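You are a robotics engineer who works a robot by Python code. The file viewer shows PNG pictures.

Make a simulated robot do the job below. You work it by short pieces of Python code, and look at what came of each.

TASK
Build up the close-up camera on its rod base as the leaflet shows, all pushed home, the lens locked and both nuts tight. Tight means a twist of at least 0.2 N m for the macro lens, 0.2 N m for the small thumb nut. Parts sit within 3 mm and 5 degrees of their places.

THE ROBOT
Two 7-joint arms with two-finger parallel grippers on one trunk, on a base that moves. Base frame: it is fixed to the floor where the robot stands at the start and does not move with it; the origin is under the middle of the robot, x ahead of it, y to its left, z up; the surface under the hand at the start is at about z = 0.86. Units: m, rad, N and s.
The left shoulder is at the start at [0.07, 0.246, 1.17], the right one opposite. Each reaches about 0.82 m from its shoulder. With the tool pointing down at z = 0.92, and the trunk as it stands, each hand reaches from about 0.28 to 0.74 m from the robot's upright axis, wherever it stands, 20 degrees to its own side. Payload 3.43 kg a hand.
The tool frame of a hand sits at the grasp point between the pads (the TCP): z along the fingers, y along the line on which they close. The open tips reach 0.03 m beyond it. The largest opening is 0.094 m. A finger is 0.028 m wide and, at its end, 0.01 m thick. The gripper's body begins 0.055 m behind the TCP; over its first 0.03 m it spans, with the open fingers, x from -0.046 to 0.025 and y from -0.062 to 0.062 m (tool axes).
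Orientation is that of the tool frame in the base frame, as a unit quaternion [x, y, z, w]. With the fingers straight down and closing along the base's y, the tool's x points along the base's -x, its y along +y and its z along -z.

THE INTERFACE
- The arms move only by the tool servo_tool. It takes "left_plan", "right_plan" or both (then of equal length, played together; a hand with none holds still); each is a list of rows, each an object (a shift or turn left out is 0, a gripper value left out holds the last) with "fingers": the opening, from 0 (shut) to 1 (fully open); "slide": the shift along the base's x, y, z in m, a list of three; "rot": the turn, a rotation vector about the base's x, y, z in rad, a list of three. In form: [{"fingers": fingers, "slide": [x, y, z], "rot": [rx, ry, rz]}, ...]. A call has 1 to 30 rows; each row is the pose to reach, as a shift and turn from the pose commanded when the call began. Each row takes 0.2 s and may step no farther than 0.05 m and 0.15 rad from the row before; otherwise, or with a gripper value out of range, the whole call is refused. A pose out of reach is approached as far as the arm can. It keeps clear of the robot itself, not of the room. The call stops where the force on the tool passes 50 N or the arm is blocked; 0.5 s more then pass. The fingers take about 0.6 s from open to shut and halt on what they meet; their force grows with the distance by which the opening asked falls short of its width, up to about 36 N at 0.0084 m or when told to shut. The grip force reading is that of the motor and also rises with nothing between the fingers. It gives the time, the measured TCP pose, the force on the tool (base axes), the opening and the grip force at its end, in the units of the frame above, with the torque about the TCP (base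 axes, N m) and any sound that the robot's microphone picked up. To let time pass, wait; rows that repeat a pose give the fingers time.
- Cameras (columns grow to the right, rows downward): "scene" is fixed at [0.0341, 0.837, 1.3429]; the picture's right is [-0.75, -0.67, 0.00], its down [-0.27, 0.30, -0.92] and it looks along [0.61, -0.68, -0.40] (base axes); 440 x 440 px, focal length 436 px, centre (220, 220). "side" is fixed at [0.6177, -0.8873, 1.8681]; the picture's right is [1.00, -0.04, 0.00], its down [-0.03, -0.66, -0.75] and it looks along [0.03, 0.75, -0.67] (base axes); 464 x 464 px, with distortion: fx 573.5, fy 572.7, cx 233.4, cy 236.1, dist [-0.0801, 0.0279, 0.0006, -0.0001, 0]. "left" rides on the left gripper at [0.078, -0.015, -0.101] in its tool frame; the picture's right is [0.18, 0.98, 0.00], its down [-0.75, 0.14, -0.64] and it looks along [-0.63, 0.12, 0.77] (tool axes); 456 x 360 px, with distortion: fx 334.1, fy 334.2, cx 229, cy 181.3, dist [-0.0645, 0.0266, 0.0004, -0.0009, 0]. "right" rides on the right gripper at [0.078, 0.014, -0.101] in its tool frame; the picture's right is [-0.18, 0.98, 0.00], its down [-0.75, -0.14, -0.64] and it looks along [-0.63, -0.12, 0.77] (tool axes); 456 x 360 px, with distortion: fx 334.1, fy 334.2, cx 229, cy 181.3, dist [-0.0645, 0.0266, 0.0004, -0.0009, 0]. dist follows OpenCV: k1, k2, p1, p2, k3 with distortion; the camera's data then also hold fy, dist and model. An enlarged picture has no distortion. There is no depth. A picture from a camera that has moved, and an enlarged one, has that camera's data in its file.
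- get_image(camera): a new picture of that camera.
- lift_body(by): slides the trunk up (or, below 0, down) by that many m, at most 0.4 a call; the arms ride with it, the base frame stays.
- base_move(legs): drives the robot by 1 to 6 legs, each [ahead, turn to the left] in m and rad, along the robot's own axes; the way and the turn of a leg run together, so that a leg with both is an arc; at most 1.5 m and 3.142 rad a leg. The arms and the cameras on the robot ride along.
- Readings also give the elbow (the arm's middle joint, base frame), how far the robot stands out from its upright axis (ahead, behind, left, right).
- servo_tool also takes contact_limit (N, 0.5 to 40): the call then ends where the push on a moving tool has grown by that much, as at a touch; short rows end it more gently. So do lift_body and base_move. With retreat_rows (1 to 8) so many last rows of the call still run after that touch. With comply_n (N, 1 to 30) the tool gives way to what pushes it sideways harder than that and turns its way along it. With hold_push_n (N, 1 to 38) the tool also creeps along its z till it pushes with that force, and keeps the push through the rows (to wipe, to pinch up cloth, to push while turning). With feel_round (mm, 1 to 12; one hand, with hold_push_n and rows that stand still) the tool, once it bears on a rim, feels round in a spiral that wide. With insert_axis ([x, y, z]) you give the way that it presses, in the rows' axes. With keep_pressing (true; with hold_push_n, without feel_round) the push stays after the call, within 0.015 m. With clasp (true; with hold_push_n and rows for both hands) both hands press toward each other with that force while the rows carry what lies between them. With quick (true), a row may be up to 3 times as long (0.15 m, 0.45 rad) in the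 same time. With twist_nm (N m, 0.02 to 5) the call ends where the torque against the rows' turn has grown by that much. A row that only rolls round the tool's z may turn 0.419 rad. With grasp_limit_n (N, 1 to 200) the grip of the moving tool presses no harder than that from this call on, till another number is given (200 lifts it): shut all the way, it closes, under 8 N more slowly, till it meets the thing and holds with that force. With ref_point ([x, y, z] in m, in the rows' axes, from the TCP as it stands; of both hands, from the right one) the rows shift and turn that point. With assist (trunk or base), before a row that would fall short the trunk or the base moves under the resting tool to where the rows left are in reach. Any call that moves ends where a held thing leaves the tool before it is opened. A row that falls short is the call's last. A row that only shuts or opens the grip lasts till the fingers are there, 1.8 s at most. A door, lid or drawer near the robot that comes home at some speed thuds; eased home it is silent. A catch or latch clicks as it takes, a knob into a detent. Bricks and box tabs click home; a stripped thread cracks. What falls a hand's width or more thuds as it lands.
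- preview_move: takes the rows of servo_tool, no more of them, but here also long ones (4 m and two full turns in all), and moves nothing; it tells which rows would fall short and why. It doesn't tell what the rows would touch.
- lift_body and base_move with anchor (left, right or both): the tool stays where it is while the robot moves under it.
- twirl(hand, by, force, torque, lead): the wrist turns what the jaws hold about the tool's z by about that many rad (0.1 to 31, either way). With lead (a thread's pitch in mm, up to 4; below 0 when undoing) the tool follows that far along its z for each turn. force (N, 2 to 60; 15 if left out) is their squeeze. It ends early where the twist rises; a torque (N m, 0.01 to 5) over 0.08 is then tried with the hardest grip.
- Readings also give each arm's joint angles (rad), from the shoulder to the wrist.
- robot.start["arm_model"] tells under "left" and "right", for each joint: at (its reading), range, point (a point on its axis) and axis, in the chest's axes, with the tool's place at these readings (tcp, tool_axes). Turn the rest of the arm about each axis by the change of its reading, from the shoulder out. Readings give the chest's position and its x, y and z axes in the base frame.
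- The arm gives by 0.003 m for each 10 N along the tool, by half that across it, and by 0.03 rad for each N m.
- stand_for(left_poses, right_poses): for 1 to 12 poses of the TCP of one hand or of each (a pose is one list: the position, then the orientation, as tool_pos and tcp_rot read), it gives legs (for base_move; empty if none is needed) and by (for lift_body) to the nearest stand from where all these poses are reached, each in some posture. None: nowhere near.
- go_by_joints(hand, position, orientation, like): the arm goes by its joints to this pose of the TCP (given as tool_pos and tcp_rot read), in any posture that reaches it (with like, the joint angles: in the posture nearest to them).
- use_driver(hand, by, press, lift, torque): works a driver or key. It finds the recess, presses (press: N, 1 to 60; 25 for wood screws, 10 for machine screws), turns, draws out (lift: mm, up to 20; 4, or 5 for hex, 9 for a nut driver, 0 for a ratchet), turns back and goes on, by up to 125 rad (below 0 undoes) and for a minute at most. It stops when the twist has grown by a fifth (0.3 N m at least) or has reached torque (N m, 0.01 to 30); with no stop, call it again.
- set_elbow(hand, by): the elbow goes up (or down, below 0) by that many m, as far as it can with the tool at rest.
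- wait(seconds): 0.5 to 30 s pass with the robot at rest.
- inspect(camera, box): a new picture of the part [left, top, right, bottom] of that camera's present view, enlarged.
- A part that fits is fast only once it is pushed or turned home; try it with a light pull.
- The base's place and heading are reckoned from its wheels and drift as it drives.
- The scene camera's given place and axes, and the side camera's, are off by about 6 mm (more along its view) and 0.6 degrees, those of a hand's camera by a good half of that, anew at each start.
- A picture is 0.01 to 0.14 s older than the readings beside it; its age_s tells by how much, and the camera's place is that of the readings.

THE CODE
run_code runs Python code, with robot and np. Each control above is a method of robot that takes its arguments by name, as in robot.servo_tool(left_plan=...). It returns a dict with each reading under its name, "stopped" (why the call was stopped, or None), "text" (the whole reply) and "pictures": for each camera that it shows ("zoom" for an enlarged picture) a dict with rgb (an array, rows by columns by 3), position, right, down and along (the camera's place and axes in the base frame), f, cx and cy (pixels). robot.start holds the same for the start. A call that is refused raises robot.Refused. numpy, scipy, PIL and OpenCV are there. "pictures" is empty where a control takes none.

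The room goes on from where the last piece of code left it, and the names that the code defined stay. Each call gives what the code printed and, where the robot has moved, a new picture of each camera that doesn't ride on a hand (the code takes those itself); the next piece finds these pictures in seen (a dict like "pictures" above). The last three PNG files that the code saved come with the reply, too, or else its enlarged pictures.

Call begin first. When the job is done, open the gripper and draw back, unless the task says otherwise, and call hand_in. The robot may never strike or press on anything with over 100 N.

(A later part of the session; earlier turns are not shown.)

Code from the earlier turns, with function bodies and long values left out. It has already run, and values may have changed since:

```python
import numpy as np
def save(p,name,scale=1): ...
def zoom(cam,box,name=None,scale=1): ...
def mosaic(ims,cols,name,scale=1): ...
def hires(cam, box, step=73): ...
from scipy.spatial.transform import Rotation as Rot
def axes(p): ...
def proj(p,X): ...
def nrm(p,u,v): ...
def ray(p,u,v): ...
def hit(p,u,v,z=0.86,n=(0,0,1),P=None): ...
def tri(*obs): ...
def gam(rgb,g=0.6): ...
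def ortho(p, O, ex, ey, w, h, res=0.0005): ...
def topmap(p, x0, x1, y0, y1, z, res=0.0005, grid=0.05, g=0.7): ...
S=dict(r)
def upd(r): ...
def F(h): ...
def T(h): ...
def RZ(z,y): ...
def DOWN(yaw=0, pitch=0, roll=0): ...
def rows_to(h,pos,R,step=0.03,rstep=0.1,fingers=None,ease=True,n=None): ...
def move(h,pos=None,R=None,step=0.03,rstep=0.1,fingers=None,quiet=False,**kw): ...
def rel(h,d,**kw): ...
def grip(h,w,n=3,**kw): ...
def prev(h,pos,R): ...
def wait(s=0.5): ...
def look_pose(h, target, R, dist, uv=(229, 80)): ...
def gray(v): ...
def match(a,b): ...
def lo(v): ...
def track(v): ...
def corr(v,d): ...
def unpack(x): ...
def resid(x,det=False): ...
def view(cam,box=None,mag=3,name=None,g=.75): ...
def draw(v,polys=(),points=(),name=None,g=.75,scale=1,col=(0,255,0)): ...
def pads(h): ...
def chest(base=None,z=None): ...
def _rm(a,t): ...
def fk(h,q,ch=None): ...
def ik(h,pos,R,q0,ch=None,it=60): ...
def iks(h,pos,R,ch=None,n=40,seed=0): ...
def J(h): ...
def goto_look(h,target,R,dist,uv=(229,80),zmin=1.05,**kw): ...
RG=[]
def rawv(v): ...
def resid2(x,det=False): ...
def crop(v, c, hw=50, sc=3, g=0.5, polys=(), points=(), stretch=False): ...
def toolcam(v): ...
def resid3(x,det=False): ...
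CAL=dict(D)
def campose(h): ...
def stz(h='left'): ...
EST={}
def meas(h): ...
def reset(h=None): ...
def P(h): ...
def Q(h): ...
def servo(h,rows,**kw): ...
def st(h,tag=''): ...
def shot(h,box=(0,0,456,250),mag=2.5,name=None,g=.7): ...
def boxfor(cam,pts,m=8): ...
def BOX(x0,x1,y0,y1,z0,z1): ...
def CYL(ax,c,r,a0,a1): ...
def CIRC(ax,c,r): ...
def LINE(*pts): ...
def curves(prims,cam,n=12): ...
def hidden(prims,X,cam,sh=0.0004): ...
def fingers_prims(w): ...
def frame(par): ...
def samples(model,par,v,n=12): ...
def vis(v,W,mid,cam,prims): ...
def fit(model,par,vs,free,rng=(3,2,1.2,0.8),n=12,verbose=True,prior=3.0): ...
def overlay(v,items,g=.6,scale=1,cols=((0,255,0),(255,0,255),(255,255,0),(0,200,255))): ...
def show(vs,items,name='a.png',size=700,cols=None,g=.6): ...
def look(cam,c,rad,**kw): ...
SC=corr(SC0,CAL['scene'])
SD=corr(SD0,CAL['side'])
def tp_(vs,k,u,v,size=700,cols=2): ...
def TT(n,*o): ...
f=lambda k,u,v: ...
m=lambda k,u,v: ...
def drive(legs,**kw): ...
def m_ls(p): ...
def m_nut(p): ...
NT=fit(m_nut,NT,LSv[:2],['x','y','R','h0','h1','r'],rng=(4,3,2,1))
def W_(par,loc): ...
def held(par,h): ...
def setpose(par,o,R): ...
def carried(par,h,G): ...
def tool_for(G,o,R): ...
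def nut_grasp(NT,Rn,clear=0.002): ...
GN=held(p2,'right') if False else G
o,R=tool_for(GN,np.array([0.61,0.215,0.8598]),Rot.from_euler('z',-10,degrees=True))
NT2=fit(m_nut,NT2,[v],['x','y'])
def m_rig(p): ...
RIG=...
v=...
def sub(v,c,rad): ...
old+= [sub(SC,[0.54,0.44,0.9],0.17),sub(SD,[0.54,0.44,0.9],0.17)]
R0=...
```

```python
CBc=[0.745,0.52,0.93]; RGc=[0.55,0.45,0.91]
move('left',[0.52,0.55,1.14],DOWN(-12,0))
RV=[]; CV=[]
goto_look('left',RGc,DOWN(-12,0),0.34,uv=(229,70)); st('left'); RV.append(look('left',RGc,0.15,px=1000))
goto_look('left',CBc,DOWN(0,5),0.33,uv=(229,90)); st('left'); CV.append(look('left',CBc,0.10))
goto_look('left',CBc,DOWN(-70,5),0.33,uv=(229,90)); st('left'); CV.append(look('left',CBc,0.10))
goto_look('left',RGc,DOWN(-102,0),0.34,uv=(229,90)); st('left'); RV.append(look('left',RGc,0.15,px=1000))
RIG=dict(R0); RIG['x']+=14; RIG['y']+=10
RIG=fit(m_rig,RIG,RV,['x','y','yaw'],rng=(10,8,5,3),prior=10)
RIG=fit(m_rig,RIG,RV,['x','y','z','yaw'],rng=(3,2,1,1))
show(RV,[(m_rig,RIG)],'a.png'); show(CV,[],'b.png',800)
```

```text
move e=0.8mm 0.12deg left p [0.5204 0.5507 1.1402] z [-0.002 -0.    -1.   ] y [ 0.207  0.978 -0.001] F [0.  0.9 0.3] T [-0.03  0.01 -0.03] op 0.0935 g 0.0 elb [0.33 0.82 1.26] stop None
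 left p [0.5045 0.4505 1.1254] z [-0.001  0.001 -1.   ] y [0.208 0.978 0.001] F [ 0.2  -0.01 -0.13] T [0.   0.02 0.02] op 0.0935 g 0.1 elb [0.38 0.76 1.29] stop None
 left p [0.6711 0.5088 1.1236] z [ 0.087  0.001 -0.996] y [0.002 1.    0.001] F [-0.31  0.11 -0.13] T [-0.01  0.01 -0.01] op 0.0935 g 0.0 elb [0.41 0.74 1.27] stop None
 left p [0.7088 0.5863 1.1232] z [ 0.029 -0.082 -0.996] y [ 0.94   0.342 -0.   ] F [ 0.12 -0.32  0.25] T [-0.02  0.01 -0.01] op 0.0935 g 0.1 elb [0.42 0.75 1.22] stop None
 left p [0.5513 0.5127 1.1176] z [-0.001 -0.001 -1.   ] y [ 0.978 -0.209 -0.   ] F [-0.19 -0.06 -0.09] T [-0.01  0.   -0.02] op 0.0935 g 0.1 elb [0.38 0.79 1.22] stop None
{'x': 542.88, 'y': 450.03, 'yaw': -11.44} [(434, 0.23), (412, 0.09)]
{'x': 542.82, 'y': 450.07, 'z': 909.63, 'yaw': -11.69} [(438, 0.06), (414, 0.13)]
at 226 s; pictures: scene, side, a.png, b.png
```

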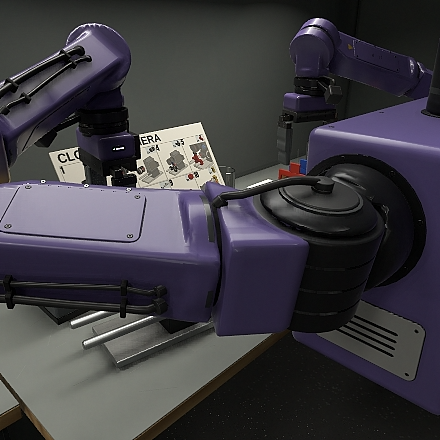

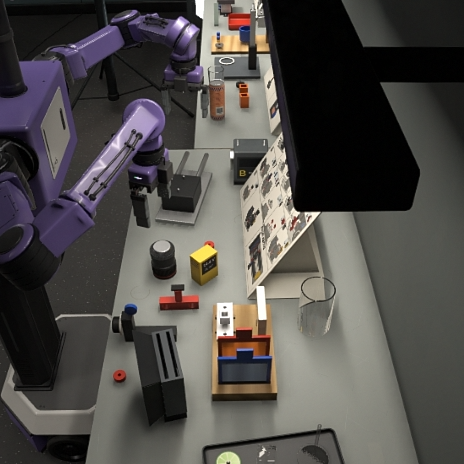

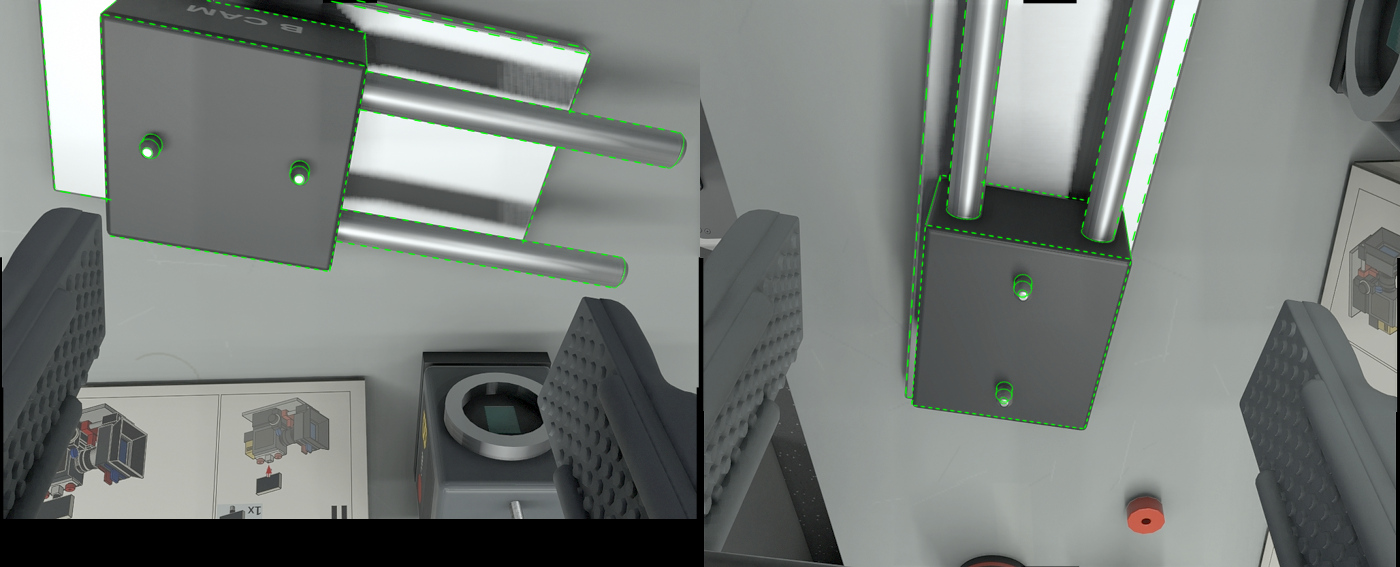

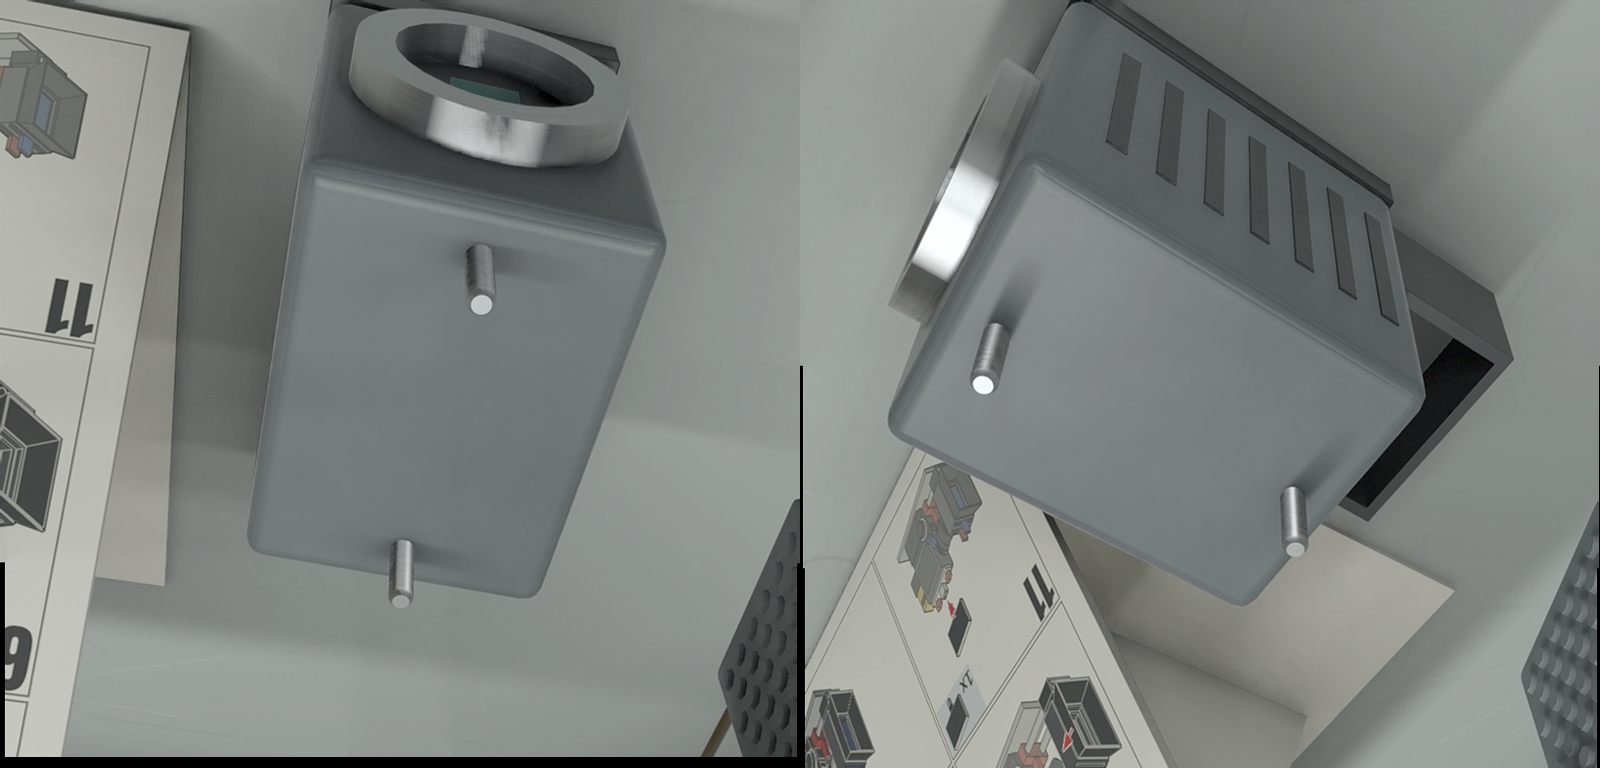

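```python
def remap(v,A,B):
    (oa,Ra),(ob,Rb)=frame(A),frame(B); Rd=Rb*Ra.inv(); w=dict(v)
    w['position']=ob+Rd.apply(v['position']-oa)
    for k in('right','down','along'): w[k]=Rd.apply(v[k])
    return w
def m_cb(p): return [BOX(-p['w'],p['w'],-p['l'],0,p['f'],p['h']),BOX(-p['fw'],p['fw'],-p['l'],0,0,p['f']),CYL(1,[0,0,p['mz']],p['mR'],0,p['ml']),CIRC(1,[0,p['ml'],p['mz']],p['mr']),
  CYL(2,[0,-p['s1'],0],p['sr'],p['h'],p['h']+p['sh']-1),CYL(2,[0,-p['s2'],0],p['sr'],p['h'],p['h']+p['sh']-1),CIRC(2,[0,-p['s1'],p['h']+p['sh']],p['sr2']),CIRC(2,[0,-p['s2'],p['h']+p['sh']],p['sr2']),
  BOX(-p['kw'],p['kw'],-p['l']-p['kl'],-p['l'],p['k0'],p['k1']),LINE([-p['kw']+p['kt'],-p['l'],p['k1']],[-p['kw']+p['kt'],-p['l']-p['kl']+p['kt'],p['k1']],[p['kw']-p['kt'],-p['l']-p['kl']+p['kt'],p['k1']],[p['kw']-p['kt'],-p['l'],p['k1']])]
c=lambda k,u,v: tp_(CV,k,u,v,800)
s1=TT('stud1',c(0,481,305),c(1,983,385)); s2=TT('stud2',c(0,400,601),c(1,1296,549))
SCn=remap(SC,R0,RIG); SDn=remap(SD,R0,RIG)
TT('pocket',c(1,1512,358),(SCn,71,486)); TT('pocket bot',c(1,1494,294),(SCn,81,540)); TT('foot',c(0,615,47),(SCn,175,645))
CB=dict(x=s1[0]*1e3-12,y=s1[1]*1e3,z=860,yaw=90+np.degrees(np.arctan2(*(s2-s1)[1::-1])),w=35,l=98,f=12,h=115,fw=35,mz=67,mR=32,ml=10,mr=22,s1=12,s2=86,sr=3,sh=18,sr2=2,kw=33,kl=42,k0=15,k1=50,kt=3)
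CVa=CV+[sub(SCn,[0.74,0.52,0.93],0.11),sub(SDn,[0.74,0.52,0.93],0.11)]
show(CVa,[(m_cb,CB)],'a.png',700)
```

```text
stud1 [692.1 528.2 994. ] [0.0, 0.0]
stud2 [768.  526.3 993.9] [0.15, 0.15]
pocket [820.6 556.9 909.8] [0.5, 0.5]
pocket bot [824.1 555.7 866.7] [0.11, 0.11]
foot [680.6 566.  861.2] [0.5, 0.5]
at 226 s; pictures: a.png
```

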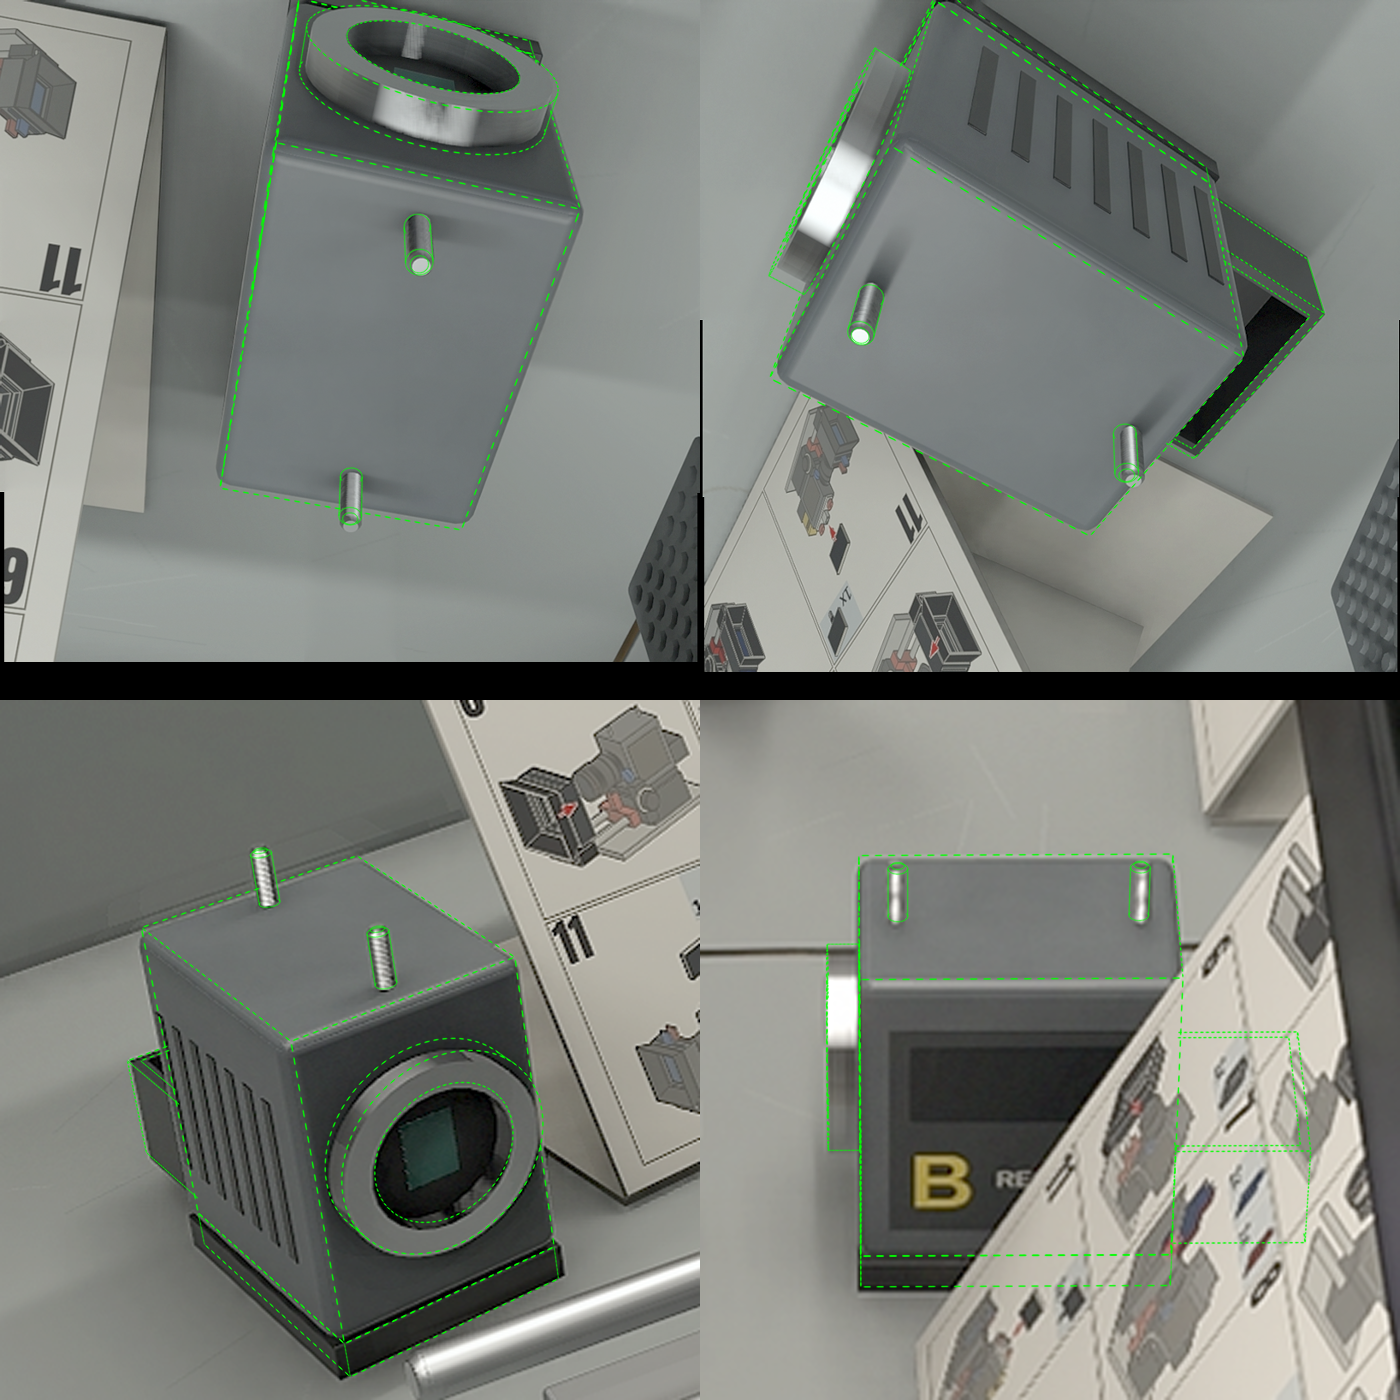

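```python
_hidden=hidden
def OBOX(*a): b=BOX(*a); return ('obox',b[1],b[2])
def OCYL(*a): return ('ocyl',)+CYL(*a)[1:]
def hidden(prims,X,cam,sh=0.0004): return _hidden([((p[0][1:],)+p[1:]) if p[0] in('obox','ocyl') else p for p in prims],X,cam,sh)
def m_cb(p): return [OBOX(-p['w'],p['w'],-p['l'],0,p['f'],p['h']),BOX(-p['fw'],p['fw'],-p['l'],0,0,p['f']),CYL(1,[0,0,p['mz']],p['mR'],0,p['ml']),CIRC(1,[0,p['ml'],p['mz']],p['mr']),
  CYL(2,[0,-p['s1'],0],p['sr'],p['h'],p['h']+p['sh']-1),CYL(2,[0,-p['s2'],0],p['sr'],p['h'],p['h']+p['sh']-1),CIRC(2,[0,-p['s1'],p['h']+p['sh']],p['sr2']),CIRC(2,[0,-p['s2'],p['h']+p['sh']],p['sr2']),
  BOX(-p['kw'],p['kw'],-p['l']-p['kl'],-p['l'],p['k0'],p['k1']),LINE([-p['kw']+p['kt'],-p['l'],p['k1']],[-p['kw']+p['kt'],-p['l']-p['kl']+p['kt'],p['k1']],[p['kw']-p['kt'],-p['l']-p['kl']+p['kt'],p['k1']],[p['kw']-p['kt'],-p['l'],p['k1']])]
CB.update(w=37,fw=38,mz=65,mR=31,s2=88,l=99,sh=19,k0=12)
move('left',[0.6,0.55,1.13],DOWN(-30,0))
goto_look('left',[0.70,0.53,0.92],DOWN(-15,20),0.3,uv=(229,70),zmin=1.03); st('left'); CV.append(look('left',[0.71,0.53,0.92],0.09))
CVa=CV+[sub(SCn,[0.74,0.52,0.93],0.11)]
CB=fit(m_cb,CB,CVa,['x','y','z','yaw','fw','l','f','h','mz','mR','ml','mr','s1','s2','sh','kw','kl','k1','kt'],rng=(3,2,1.5,1,1))
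CB=fit(m_cb,CB,CVa,['x','y','z','yaw','fw','l','f','h','mz','mR','ml','mr','s1','s2','sh','sr','sr2','kw','kl','k1','kt'],rng=(1,.7))
show(CVa,[(m_cb,CB)],'a.png',700)
```

```text
move e=1.0mm 0.17deg left p [0.6005 0.5491 1.1301] z [ 0.002  0.002 -1.   ] y [0.499 0.867 0.002] F [ 0.4  0.3 -0.4] T [-0.03  0.   -0.03] op 0.0935 g 0.0 elb [0.37 0.79 1.26] stop None
 left p [0.6125 0.5474 1.0771] z [ 0.331 -0.091 -0.939] y [ 0.261  0.965 -0.002] F [ 0.43  0.18 -0.01] T [ 0.02  0.03 -0.01] op 0.0935 g 0.1 elb [0.33 0.82 1.22] stop None
{'x': 680.28, 'y': 528.43, 'z': 860.11, 'yaw': 88.47, 'fw': 38.09, 'l': 98.9, 'f': 15.83, 'h': 115.0, 'mz': 64.33, 'mR': 30.96, 'ml': 9.15, 'mr': 22.3, 's1': 11.85, 's2': 87.89, 'sh': 17.97, 'kw': 32.28, 'kl': 41.84, 'k1': 49.06, 'kt': 3.61} [(397, 0.12), (465, 0.08), (330, 0.2), (468, 0.15)]
{'x': 680.25, 'y': 528.43, 'z': 860.0, 'yaw': 88.47, 'fw': 38.1, 'l': 98.94, 'f': 15.94, 'h': 114.81, 'mz': 64.44, 'mR': 30.98, 'ml': 9.14, 'mr': 22.3, 's1': 11.85, 's2': 87.95, 'sh': 18.17, 'sr': 2.73, 'sr2': 1.72, 'kw': 32.26, 'kl': 41.86, 'k1': 49.15, 'kt': 3.61} [(399, 0.11), (464, 0.08), (327, 0.12), (472, 0.16)]
at 232 s; pictures: scene, side, a.png
```

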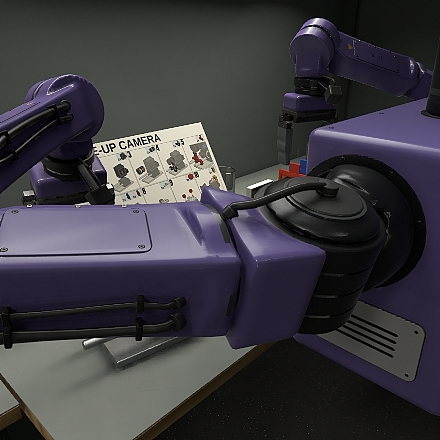

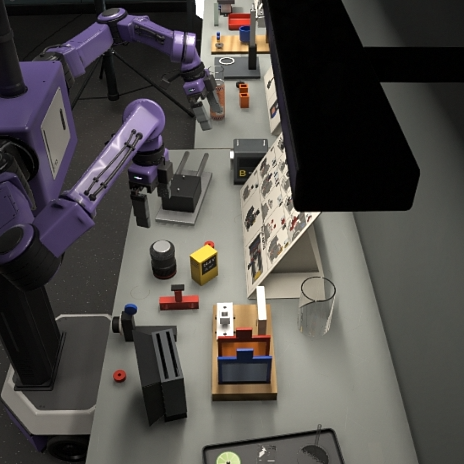

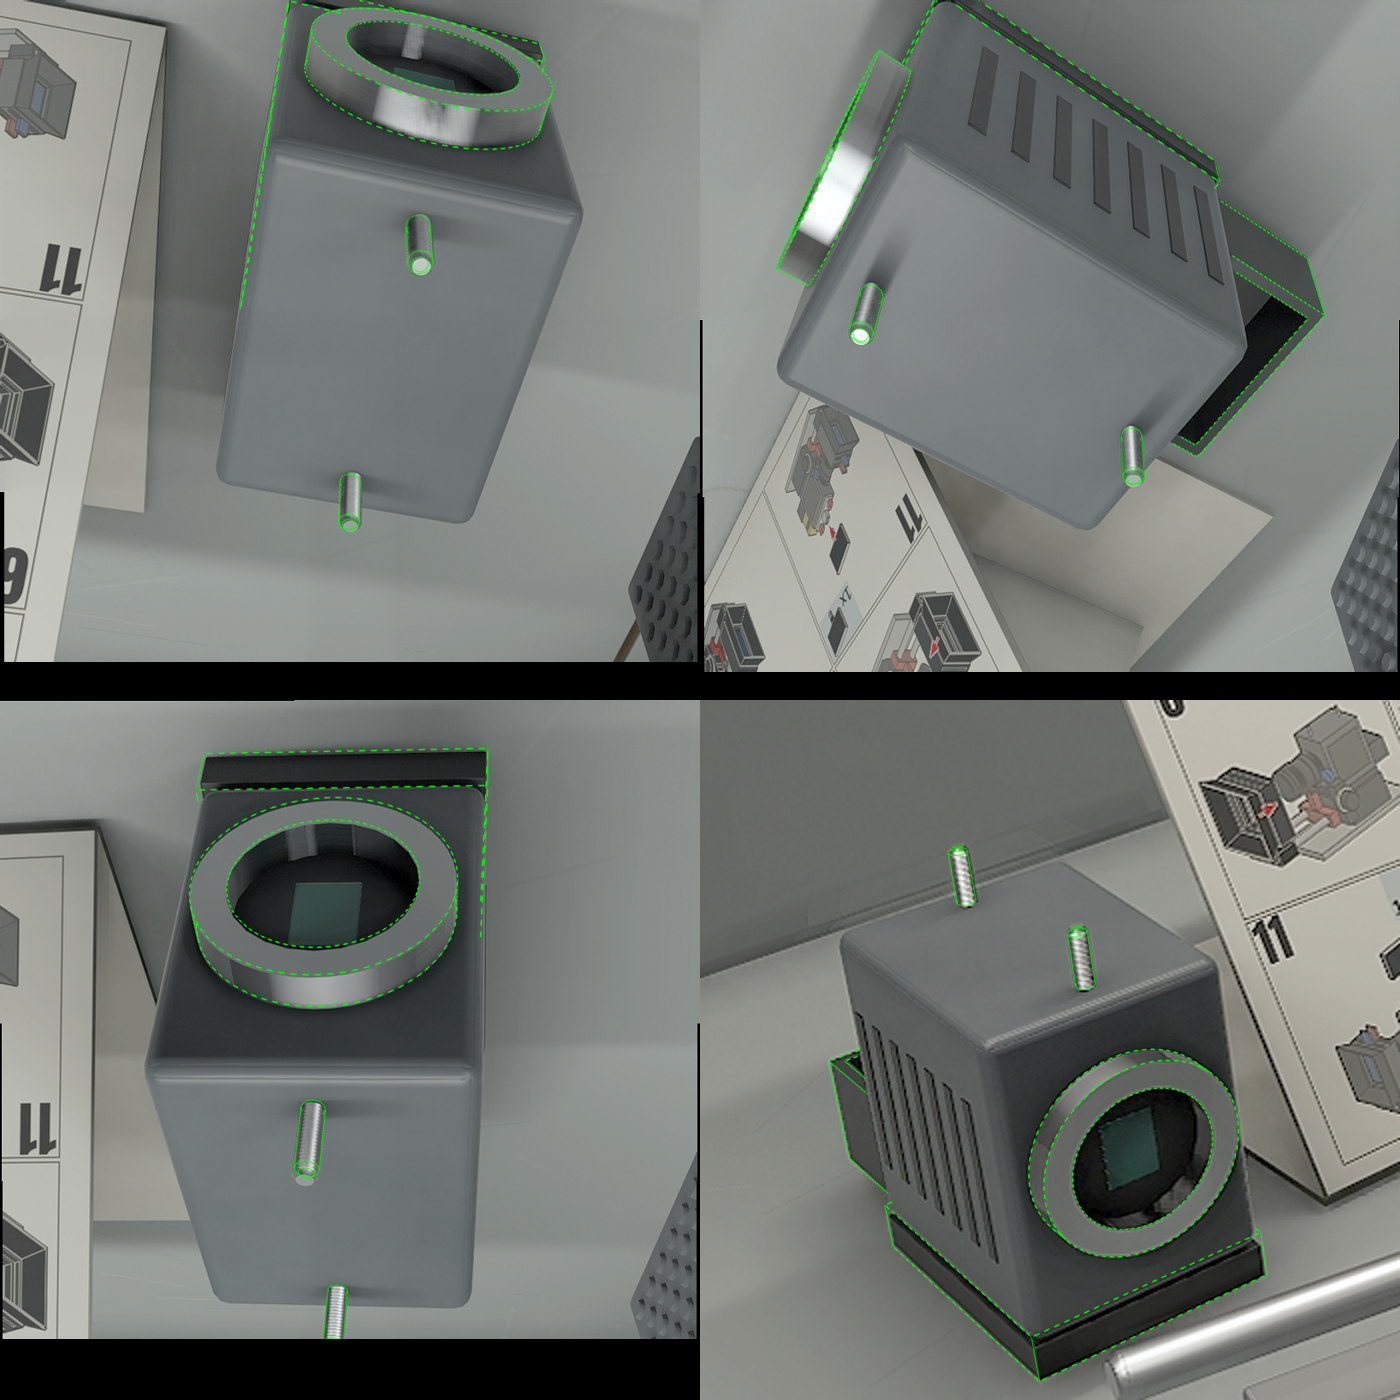

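```python
CB['f']=12.5
Rg=DOWN(CB['yaw']-90,0); pg=W_(CB,[0,-52,92]); print(pg)
move('left',[0.68,0.535,1.08],Rg,fingers=0.088/0.094)
move('left',pg+[0,0,0.085],Rg,step=.02)
v=look('left',W_(CB,[0,-20,100]),0.08); p2=fit(m_cb,CB,[v],['x','y','yaw']); show([v],[(m_cb,p2)],'a.png',600,1)
move('left',pg,Rg,step=.01,contact_limit=6)
wait(); F0=F('left'); T0=T('left'); st('left')
```

```text
[0.7322 0.527  0.952 ]
move e=0.4mm 0.15deg left p [0.6797 0.5351 1.0802] z [ 0.001  0.    -1.   ] y [0.024 1.    0.   ] F [ 0.5  0.2 -0.7] T [ 0.   -0.01 -0.01] op 0.0875 g 0.1 elb [0.42 0.74 1.25] stop None
move e=0.5mm 0.09deg left p [0.7324 0.5275 1.037 ] z [-0.001 -0.    -1.   ] y [ 0.026  1.    -0.   ] F [ 0.3  0.4 -0.3] T [0.04 0.02 0.02] op 0.0875 g 0.0 elb [0.45 0.7  1.22] stop None
{'x': 680.34, 'y': 529.16, 'yaw': 88.31} [(223, 0.06)]
move e=0.8mm 0.10deg left p [0.7326 0.5271 0.9513] z [ 0. -0. -1.] y [ 0.025  1.    -0.   ] F [-0.5 -1.4  0.4] T [ 0.01 -0.03  0.01] op 0.0875 g 0.2 elb [0.45 0.7  1.18] stop None
 left p [0.7326 0.5271 0.9513] z [ 0. -0. -1.] y [ 0.025  1.    -0.   ] F [0.27 0.18 0.14] T [ 0.01  0.01 -0.02] op 0.0875 g 0.0 elb [0.45 0.7  1.18] stop None
at 240 s; pictures: scene, side, a.png
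```

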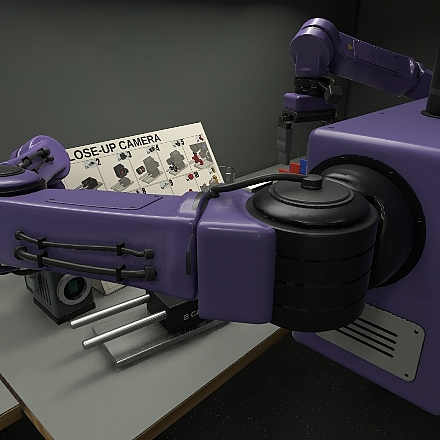

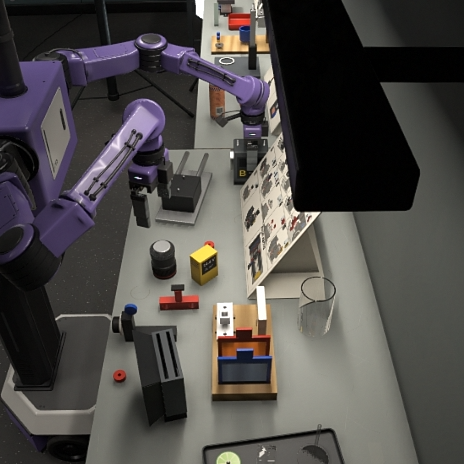

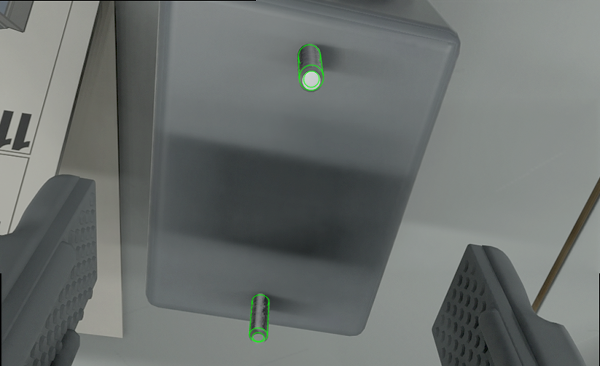

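```python
grip('left',0.0,4,grasp_limit_n=200)
G=held(CB,'left'); print(G[0])
rel('left',[0,0,0.02],step=.005); wait(); st('left'); print('load',F('left')-F0,T('left')-T0)
move('left',P('left')+[-0.03,0.02,0.11],None,step=.02)
v=shot('left',(0,0,456,260),2,'a.png')
```

```text
grip left p [0.7326 0.5271 0.9513] z [ 0. -0. -1.] y [ 0.025  1.    -0.   ] F [-0.16  0.3   0.55] T [-0.21  0.3  -0.01] op 0.0801 g 36.0 elb [0.45 0.7  1.18] stop None
[0.0524 0.     0.0913]
move e=0.4mm 0.00deg left p [0.7322 0.5271 0.9714] z [ 0. -0. -1.] y [ 0.026  1.    -0.   ] F [-0.1 -0.2 -8.2] T [ 0.02 -0.02  0.01] op 0.0801 g 35.7 elb [0.45 0.71 1.2 ] stop None
 left p [0.7322 0.5271 0.9714] z [ 0. -0. -1.] y [ 0.026  1.    -0.   ] F [-0.09 -0.08 -8.96] T [ 0.   -0.01  0.  ] op 0.0801 g 36.1 elb [0.45 0.71 1.2 ] stop None
load [-0.36 -0.26 -9.1 ] [-0.01 -0.02  0.02]
move e=0.6mm 0.00deg left p [0.702  0.5468 1.0818] z [ 0. -0. -1.] y [ 0.027  1.    -0.   ] F [-0.7  0.  -8.6] T [ 0.   -0.01  0.01] op 0.0801 g 36.3 elb [0.43 0.73 1.24] stop None
at 246 s; pictures: scene, side, a.png
```

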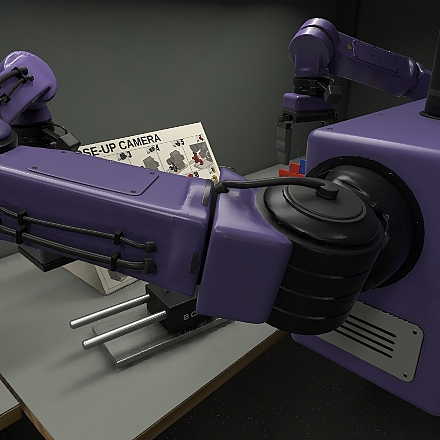

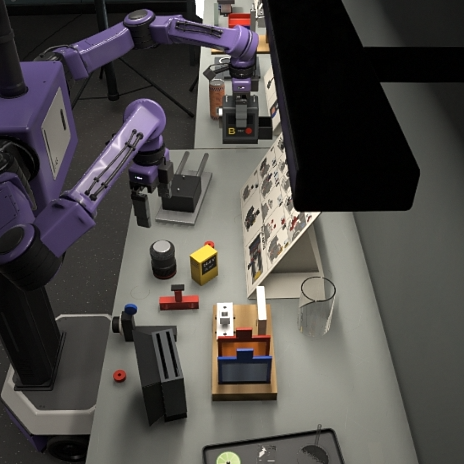

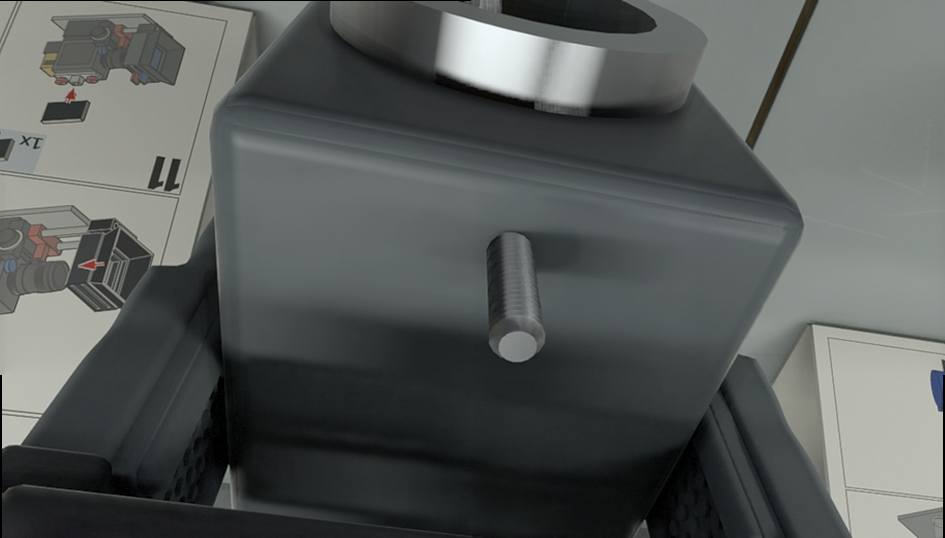

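```python
GB=G
def place_pose(par,loc,dyaw=0):
    o,R=frame(par); return W_(par,loc),R*Rot.from_euler('z',dyaw,degrees=True)
yb=-(RIG['n1']+RIG['n2'])/2+(CB['s1']+CB['s2'])/2; print(yb)
oB,RB=place_pose(RIG,[0,yb,RIG['bt']])
pt,Rt=tool_for(GB,oB,RB); print(pt)
move('left',[0.60,0.53,1.085],DOWN(-20,0),step=.02,rstep=.07)
move('left',[pt[0],pt[1],1.085],Rt,step=.02,rstep=.07)
move('left',pt+[0,0,0.025],Rt,step=.01)
goto_look('right',oB+[0,-0.03,0.01],DOWN(30,25),0.36,uv=(229,70),zmin=1.05) if False else None
for m,q,e in iks('right',[0.50,0.20,1.06],DOWN(70,30))[:6]: print(round(m,2),q,e)
print(J('right'))
A1=[look('scene',oB+[0,-0.03,0.03],0.12),look('side',oB+[0,-0.03,0.03],0.12)]
A1=[remap(v,R0,RIG) for v in A1]
show(A1,[(m_cb,carried(CB,'left',GB)),(m_rig,RIG)],'a.png',800)
```

```text
0.6369282484887435
[0.5324 0.3994 1.0196]
move e=0.2mm 0.08deg left p [0.6    0.5301 1.0848] z [-0. -0. -1.] y [ 0.343  0.939 -0.001] F [-0.3 -0.9 -8.2] T [ 0.01 -0.02  0.01] op 0.0801 g 35.3 elb [0.38 0.78 1.24] stop None
move e=0.7mm 0.11deg left p [0.5318 0.3992 1.0852] z [-0.002 -0.    -1.   ] y [ 0.98  -0.2   -0.002] F [-0.5  0.1 -9.3] T [-0.01  0.01 -0.01] op 0.0801 g 36.0 elb [0.44 0.72 1.22] stop None
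move e=0.3mm 0.06deg left p [0.5323 0.3996 1.0447] z [-0.001  0.    -1.   ] y [ 0.98  -0.2   -0.001] F [-0.1  0.6 -8.3] T [-0.01 -0.01  0.03] op 0.0801 g 36.3 elb [0.44 0.72 1.19] stop None
0.11 [ 0.9609  1.0953  2.3493  2.4073 -1.075  -1.6661  0.4806] [ 0.3254 -0.1721  1.1124]
0.11 [ 1.9903  1.214   1.3001  2.4073 -1.0203 -1.2038  0.2674] [ 0.3095 -0.1856  1.2268]
0.11 [1.7344 1.2264 1.56   2.4074 1.374  1.2986 2.7327] [ 0.3135 -0.1868  1.2021]
0.11 [ 2.7889  0.8642  0.4759  2.4074 -0.7159 -0.708  -0.149 ] [ 0.283  -0.1355  1.359 ]
0.11 [1.9885 1.2141 1.3017 2.4075 1.4586 1.2042 2.7473] [ 0.3096 -0.1856  1.2266]
0.11 [2.0971 1.2011 1.1912 2.4075 1.4985 1.1613 2.7515] [ 0.3077 -0.1843  1.2379]
[ 1.78   1.19   1.792  2.192  1.002  2.363 -2.621]
at 255 s; pictures: scene, side, a.png
```

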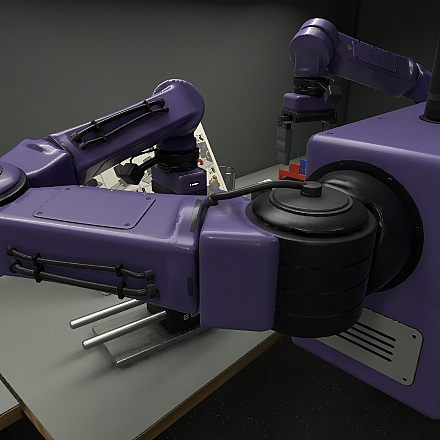

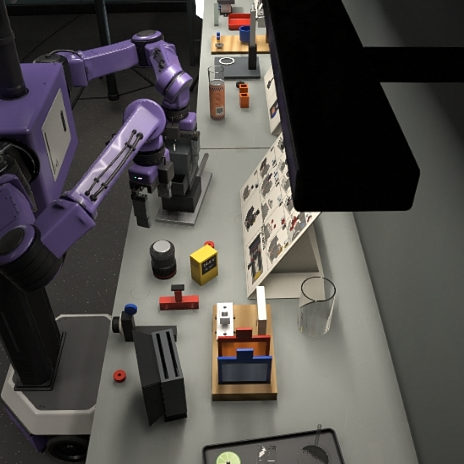

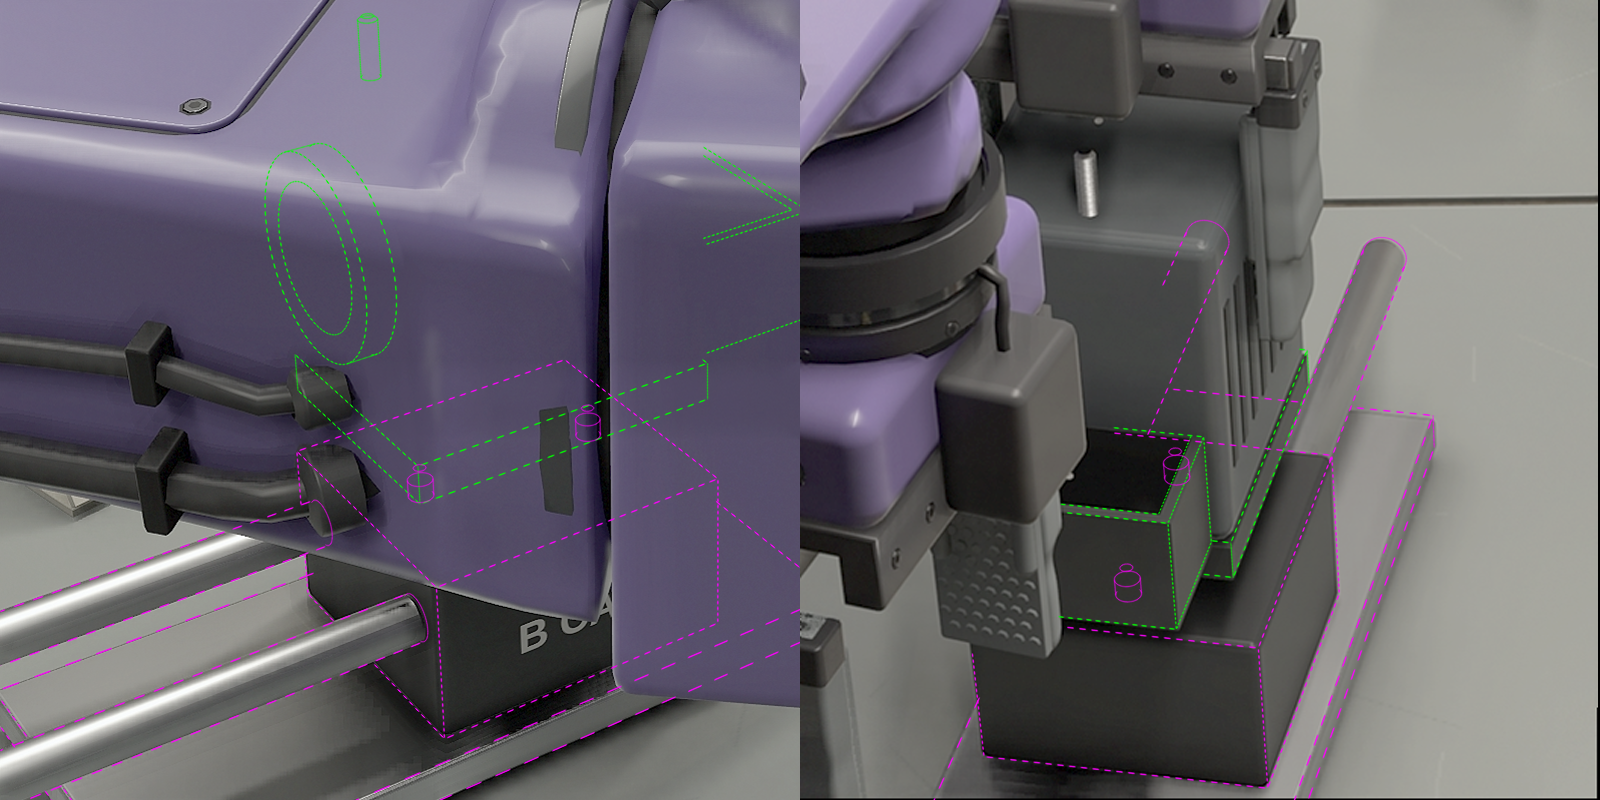

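```python
p2=carried(CB,'left',GB); print({k:round(p2[k],2) for k in('x','y','z','yaw')})
p3=fit(m_cb,p2,[A1[1]],['x','y'],rng=(2,1.5,1)); p4=fit(m_rig,RIG,[A1[1]],['x','y'],rng=(2,1.5,1))
move('left',pt+[0,0,0.013],Rt,step=.005); wait(); F0=F('left')
move('left',pt+[0,0,-0.002],Rt,step=.001,contact_limit=6)
wait(); st('left'); print((P('left')-pt)*1e3)
```

```text
{'x': np.float64(542.76), 'y': np.float64(450.93), 'z': np.float64(953.46), 'yaw': np.float64(-11.63)}
{'x': 543.08, 'y': 450.68} [(131, 0.21)]
{'x': 542.52, 'y': 449.8} [(193, 0.19)]
move e=0.2mm 0.06deg left p [0.5324 0.3993 1.0325] z [-0.001  0.    -1.   ] y [ 0.98  -0.2   -0.001] F [-0.7 -0.2 -8.5] T [-0.03 -0.02 -0.02] op 0.0801 g 36.6 elb [0.44 0.72 1.18] stop None
move e=3.9mm 0.13deg left p [0.5318 0.3997 1.0213] z [ 0.001 -0.001 -1.   ] y [ 0.98  -0.2    0.001] F [-0.8 -0.5 -8.4] T [-0.06  0.17 -0.05] op 0.0801 g 35.5 elb [0.44 0.72 1.17] stop stopped in row 15 (left hand): the force on the tool changed by as much as was asked; the commanded pose now lies on the row's line, as far along as the tool got
   >> stopped in row 15 (left hand): the force on the tool changed by as much as was asked; the commanded pose now lies on the row's line, as far along as the tool got
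 left p [0.5318 0.3997 1.0213] z [ 0.001 -0.001 -1.   ] y [ 0.98  -0.2    0.001] F [-1.74 -0.47 -8.66] T [-0.02  0.17 -0.03] op 0.0801 g 36.3 elb [0.44 0.72 1.17] stop None
[-0.6248  0.3684  1.7893]
at 261 s; pictures: scene, side
```

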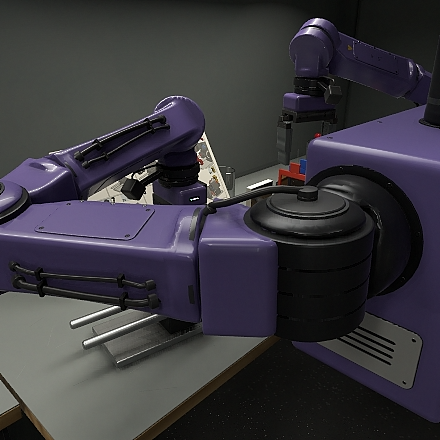

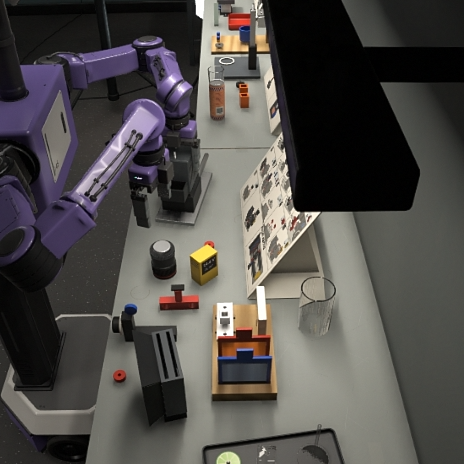

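```python
def snd():
    return [l for l in S['text'].split('\n') if not any(l.startswith(k) for k in ('time_s','left_','right_','trunk travel','robot x','stands out','chest ','at ')) and 'joints allow a turn' not in l]
def nudge(h,d,n=1,fmax=20,F0=None,ref=None,rot=None,Rl=None):
    d=np.array(d,float); u=d/(np.linalg.norm(d)+1e-12); F0=F(h) if F0 is None else F0
    for i in range(n):
        row={'slide':list(map(float,d))}
        if rot is not None: row['rot']=list(map(float,rot))
        pre=[x for x in EST[h]]
        r=upd(robot.servo_tool(**{h+'_plan':[row,row,row]}))
        mp,mq=meas(h)
        if r['stopped']: EST[h]=[mp,mq,1.0]
        else: EST[h]=[pre[0]+d,Rot.from_rotvec(row.get('rot',[0,0,0]))*pre[1],pre[2]]
        f=F(h)-F0; tq=T(h); c=P(h)-(0 if ref is None else ref); m=mp-(0 if ref is None else ref)
        if Rl is not None: f,tq,c,m=[Rl.inv().apply(t) for t in (f,tq,c,m)]
        print('cmd',(c*1e3).round(1),'meas',(m*1e3).round(1),'F',f.round(1),'T',tq.round(2),'op',S[h+'_opening'],snd())
        if r['stopped'] or np.linalg.norm(f)>fmax: break
nudge('left',[0,0,-0.001],12,fmax=28,F0=F0,ref=pt)
```

```text
cmd [-0.6  0.4  0.8] meas [-0.6  0.4  1.8] F [-1.5  0.6  2.1] T [-0.05  0.15 -0.05] op 0.0801 []
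cmd [-0.6  0.4 -0.2] meas [-0.6  0.4  1.8] F [-0.9  1.   5.5] T [ 0.05 -0.06 -0.06] op 0.0801 []
cmd [-0.6  0.4 -1.2] meas [-0.6  0.4  1.8] F [-0.4  0.6  8.4] T [ 0.09 -0.13 -0.03] op 0.0801 []
cmd [-0.6  0.4 -2.2] meas [-0.6  0.3  1.8] F [ 0.1  0.5 11.4] T [0.03 0.34 0.1 ] op 0.0801 []
cmd [-0.6  0.4 -3.2] meas [-0.8  0.3  1.7] F [ 0.4  1.  13.9] T [-0.28 -0.35 -0.25] op 0.0801 []
cmd [-0.6  0.4 -4.2] meas [-0.8  0.3  1.7] F [ 0.2  1.2 16.4] T [-0.44 -0.09 -0.12] op 0.0801 []
cmd [-0.6  0.4 -5.2] meas [-0.9  0.3  1.7] F [ 1.7  1.5 18.4] T [-0.45 -0.07 -0.1 ] op 0.0801 []
cmd [-0.6  0.4 -6.2] meas [-0.9  0.3  1.6] F [ 1.2  1.5 20.7] T [ 0.08  0.2  -0.11] op 0.0801 []
cmd [-0.6  0.4 -7.2] meas [-0.8  0.3  1.8] F [ 1.2  1.6 23.1] T [0.36 0.77 0.04] op 0.0801 []
cmd [-0.6  0.4 -8.2] meas [-0.9  0.4  1.6] F [ 0.7  2.  24.4] T [-0.36 -0.34  0.06] op 0.0801 []
cmd [-0.6  0.4 -9.2] meas [-0.6  0.1  1. ] F [ 0.7  2.1 24.5] T [0.38 0.81 0.04] op 0.0801 []
cmd [ -0.6   0.4 -10.2] meas [-0.7 -0.2  0.8] F [ 1.2  1.9 27. ] T [-0.38 -0.35  0.05] op 0.0801 []
at 269 s; pictures: scene, side
```

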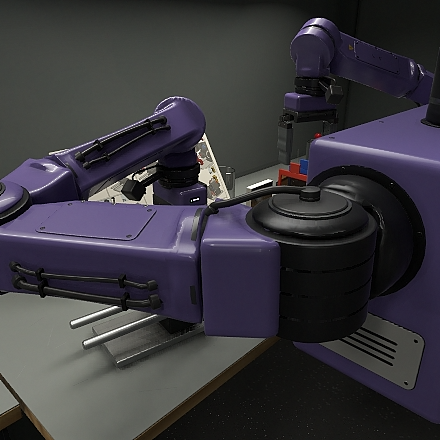

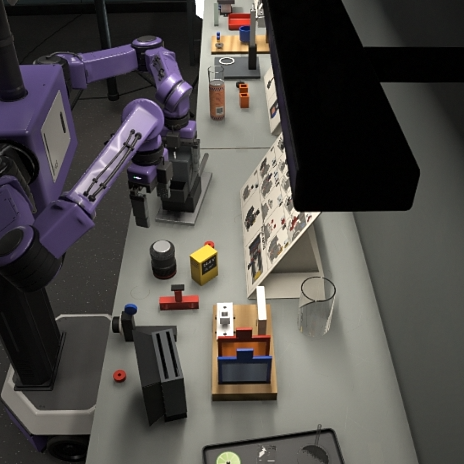

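```python
nudge('left',[0,0,0.003],3,fmax=40,F0=np.zeros(3),ref=pt)
nudge('left',[0,0,0.001],6,fmax=13.5,F0=np.zeros(3),ref=pt)
```

```text
cmd [-0.6  0.4 -7.2] meas [-0.8 -0.2  0.6] F [ 0.8  1.5 11.9] T [0.46 0.45 0.11] op 0.0801 []
cmd [-0.6  0.4 -4.2] meas [-0.7 -0.2  0.5] F [-0.9 -0.6  5. ] T [-0.18  0.15  0.07] op 0.0801 []
cmd [-0.6  0.4 -1.2] meas [-0.2  0.1  0.3] F [-1.6 -1.9 -3.1] T [0.01 0.17 0.08] op 0.0801 []
cmd [-0.6  0.4 -0.2] meas [-0.3  0.1  0.4] F [ 0.1 -2.  -5.2] T [-0.09  0.06 -0.02] op 0.0801 []
cmd [-0.6  0.4  0.8] meas [-0.4  0.2  0.5] F [-0.1 -2.1 -8.4] T [-0.12  0.04 -0.02] op 0.0801 []
cmd [-0.6  0.4  1.8] meas [-0.6 -0.1  2.3] F [-1.4 -1.  -8.9] T [ 0.02  0.12 -0.07] op 0.0801 []
cmd [-0.6  0.4  2.8] meas [-0.7 -0.   2.9] F [-1.2 -0.9 -9.7] T [-0.14  0.07 -0.01] op 0.0801 []
cmd [-0.6  0.4  3.8] meas [-0.7  0.6  3.1] F [-1.4 -0.7 -9.8] T [-0.07  0.16 -0.04] op 0.0801 []
cmd [-0.6  0.4  4.8] meas [ 0.6 -0.1  4. ] F [-1.9 -0.3 -9.2] T [-0.04  0.12 -0.02] op 0.0801 []
at 276 s; pictures: scene, side
```

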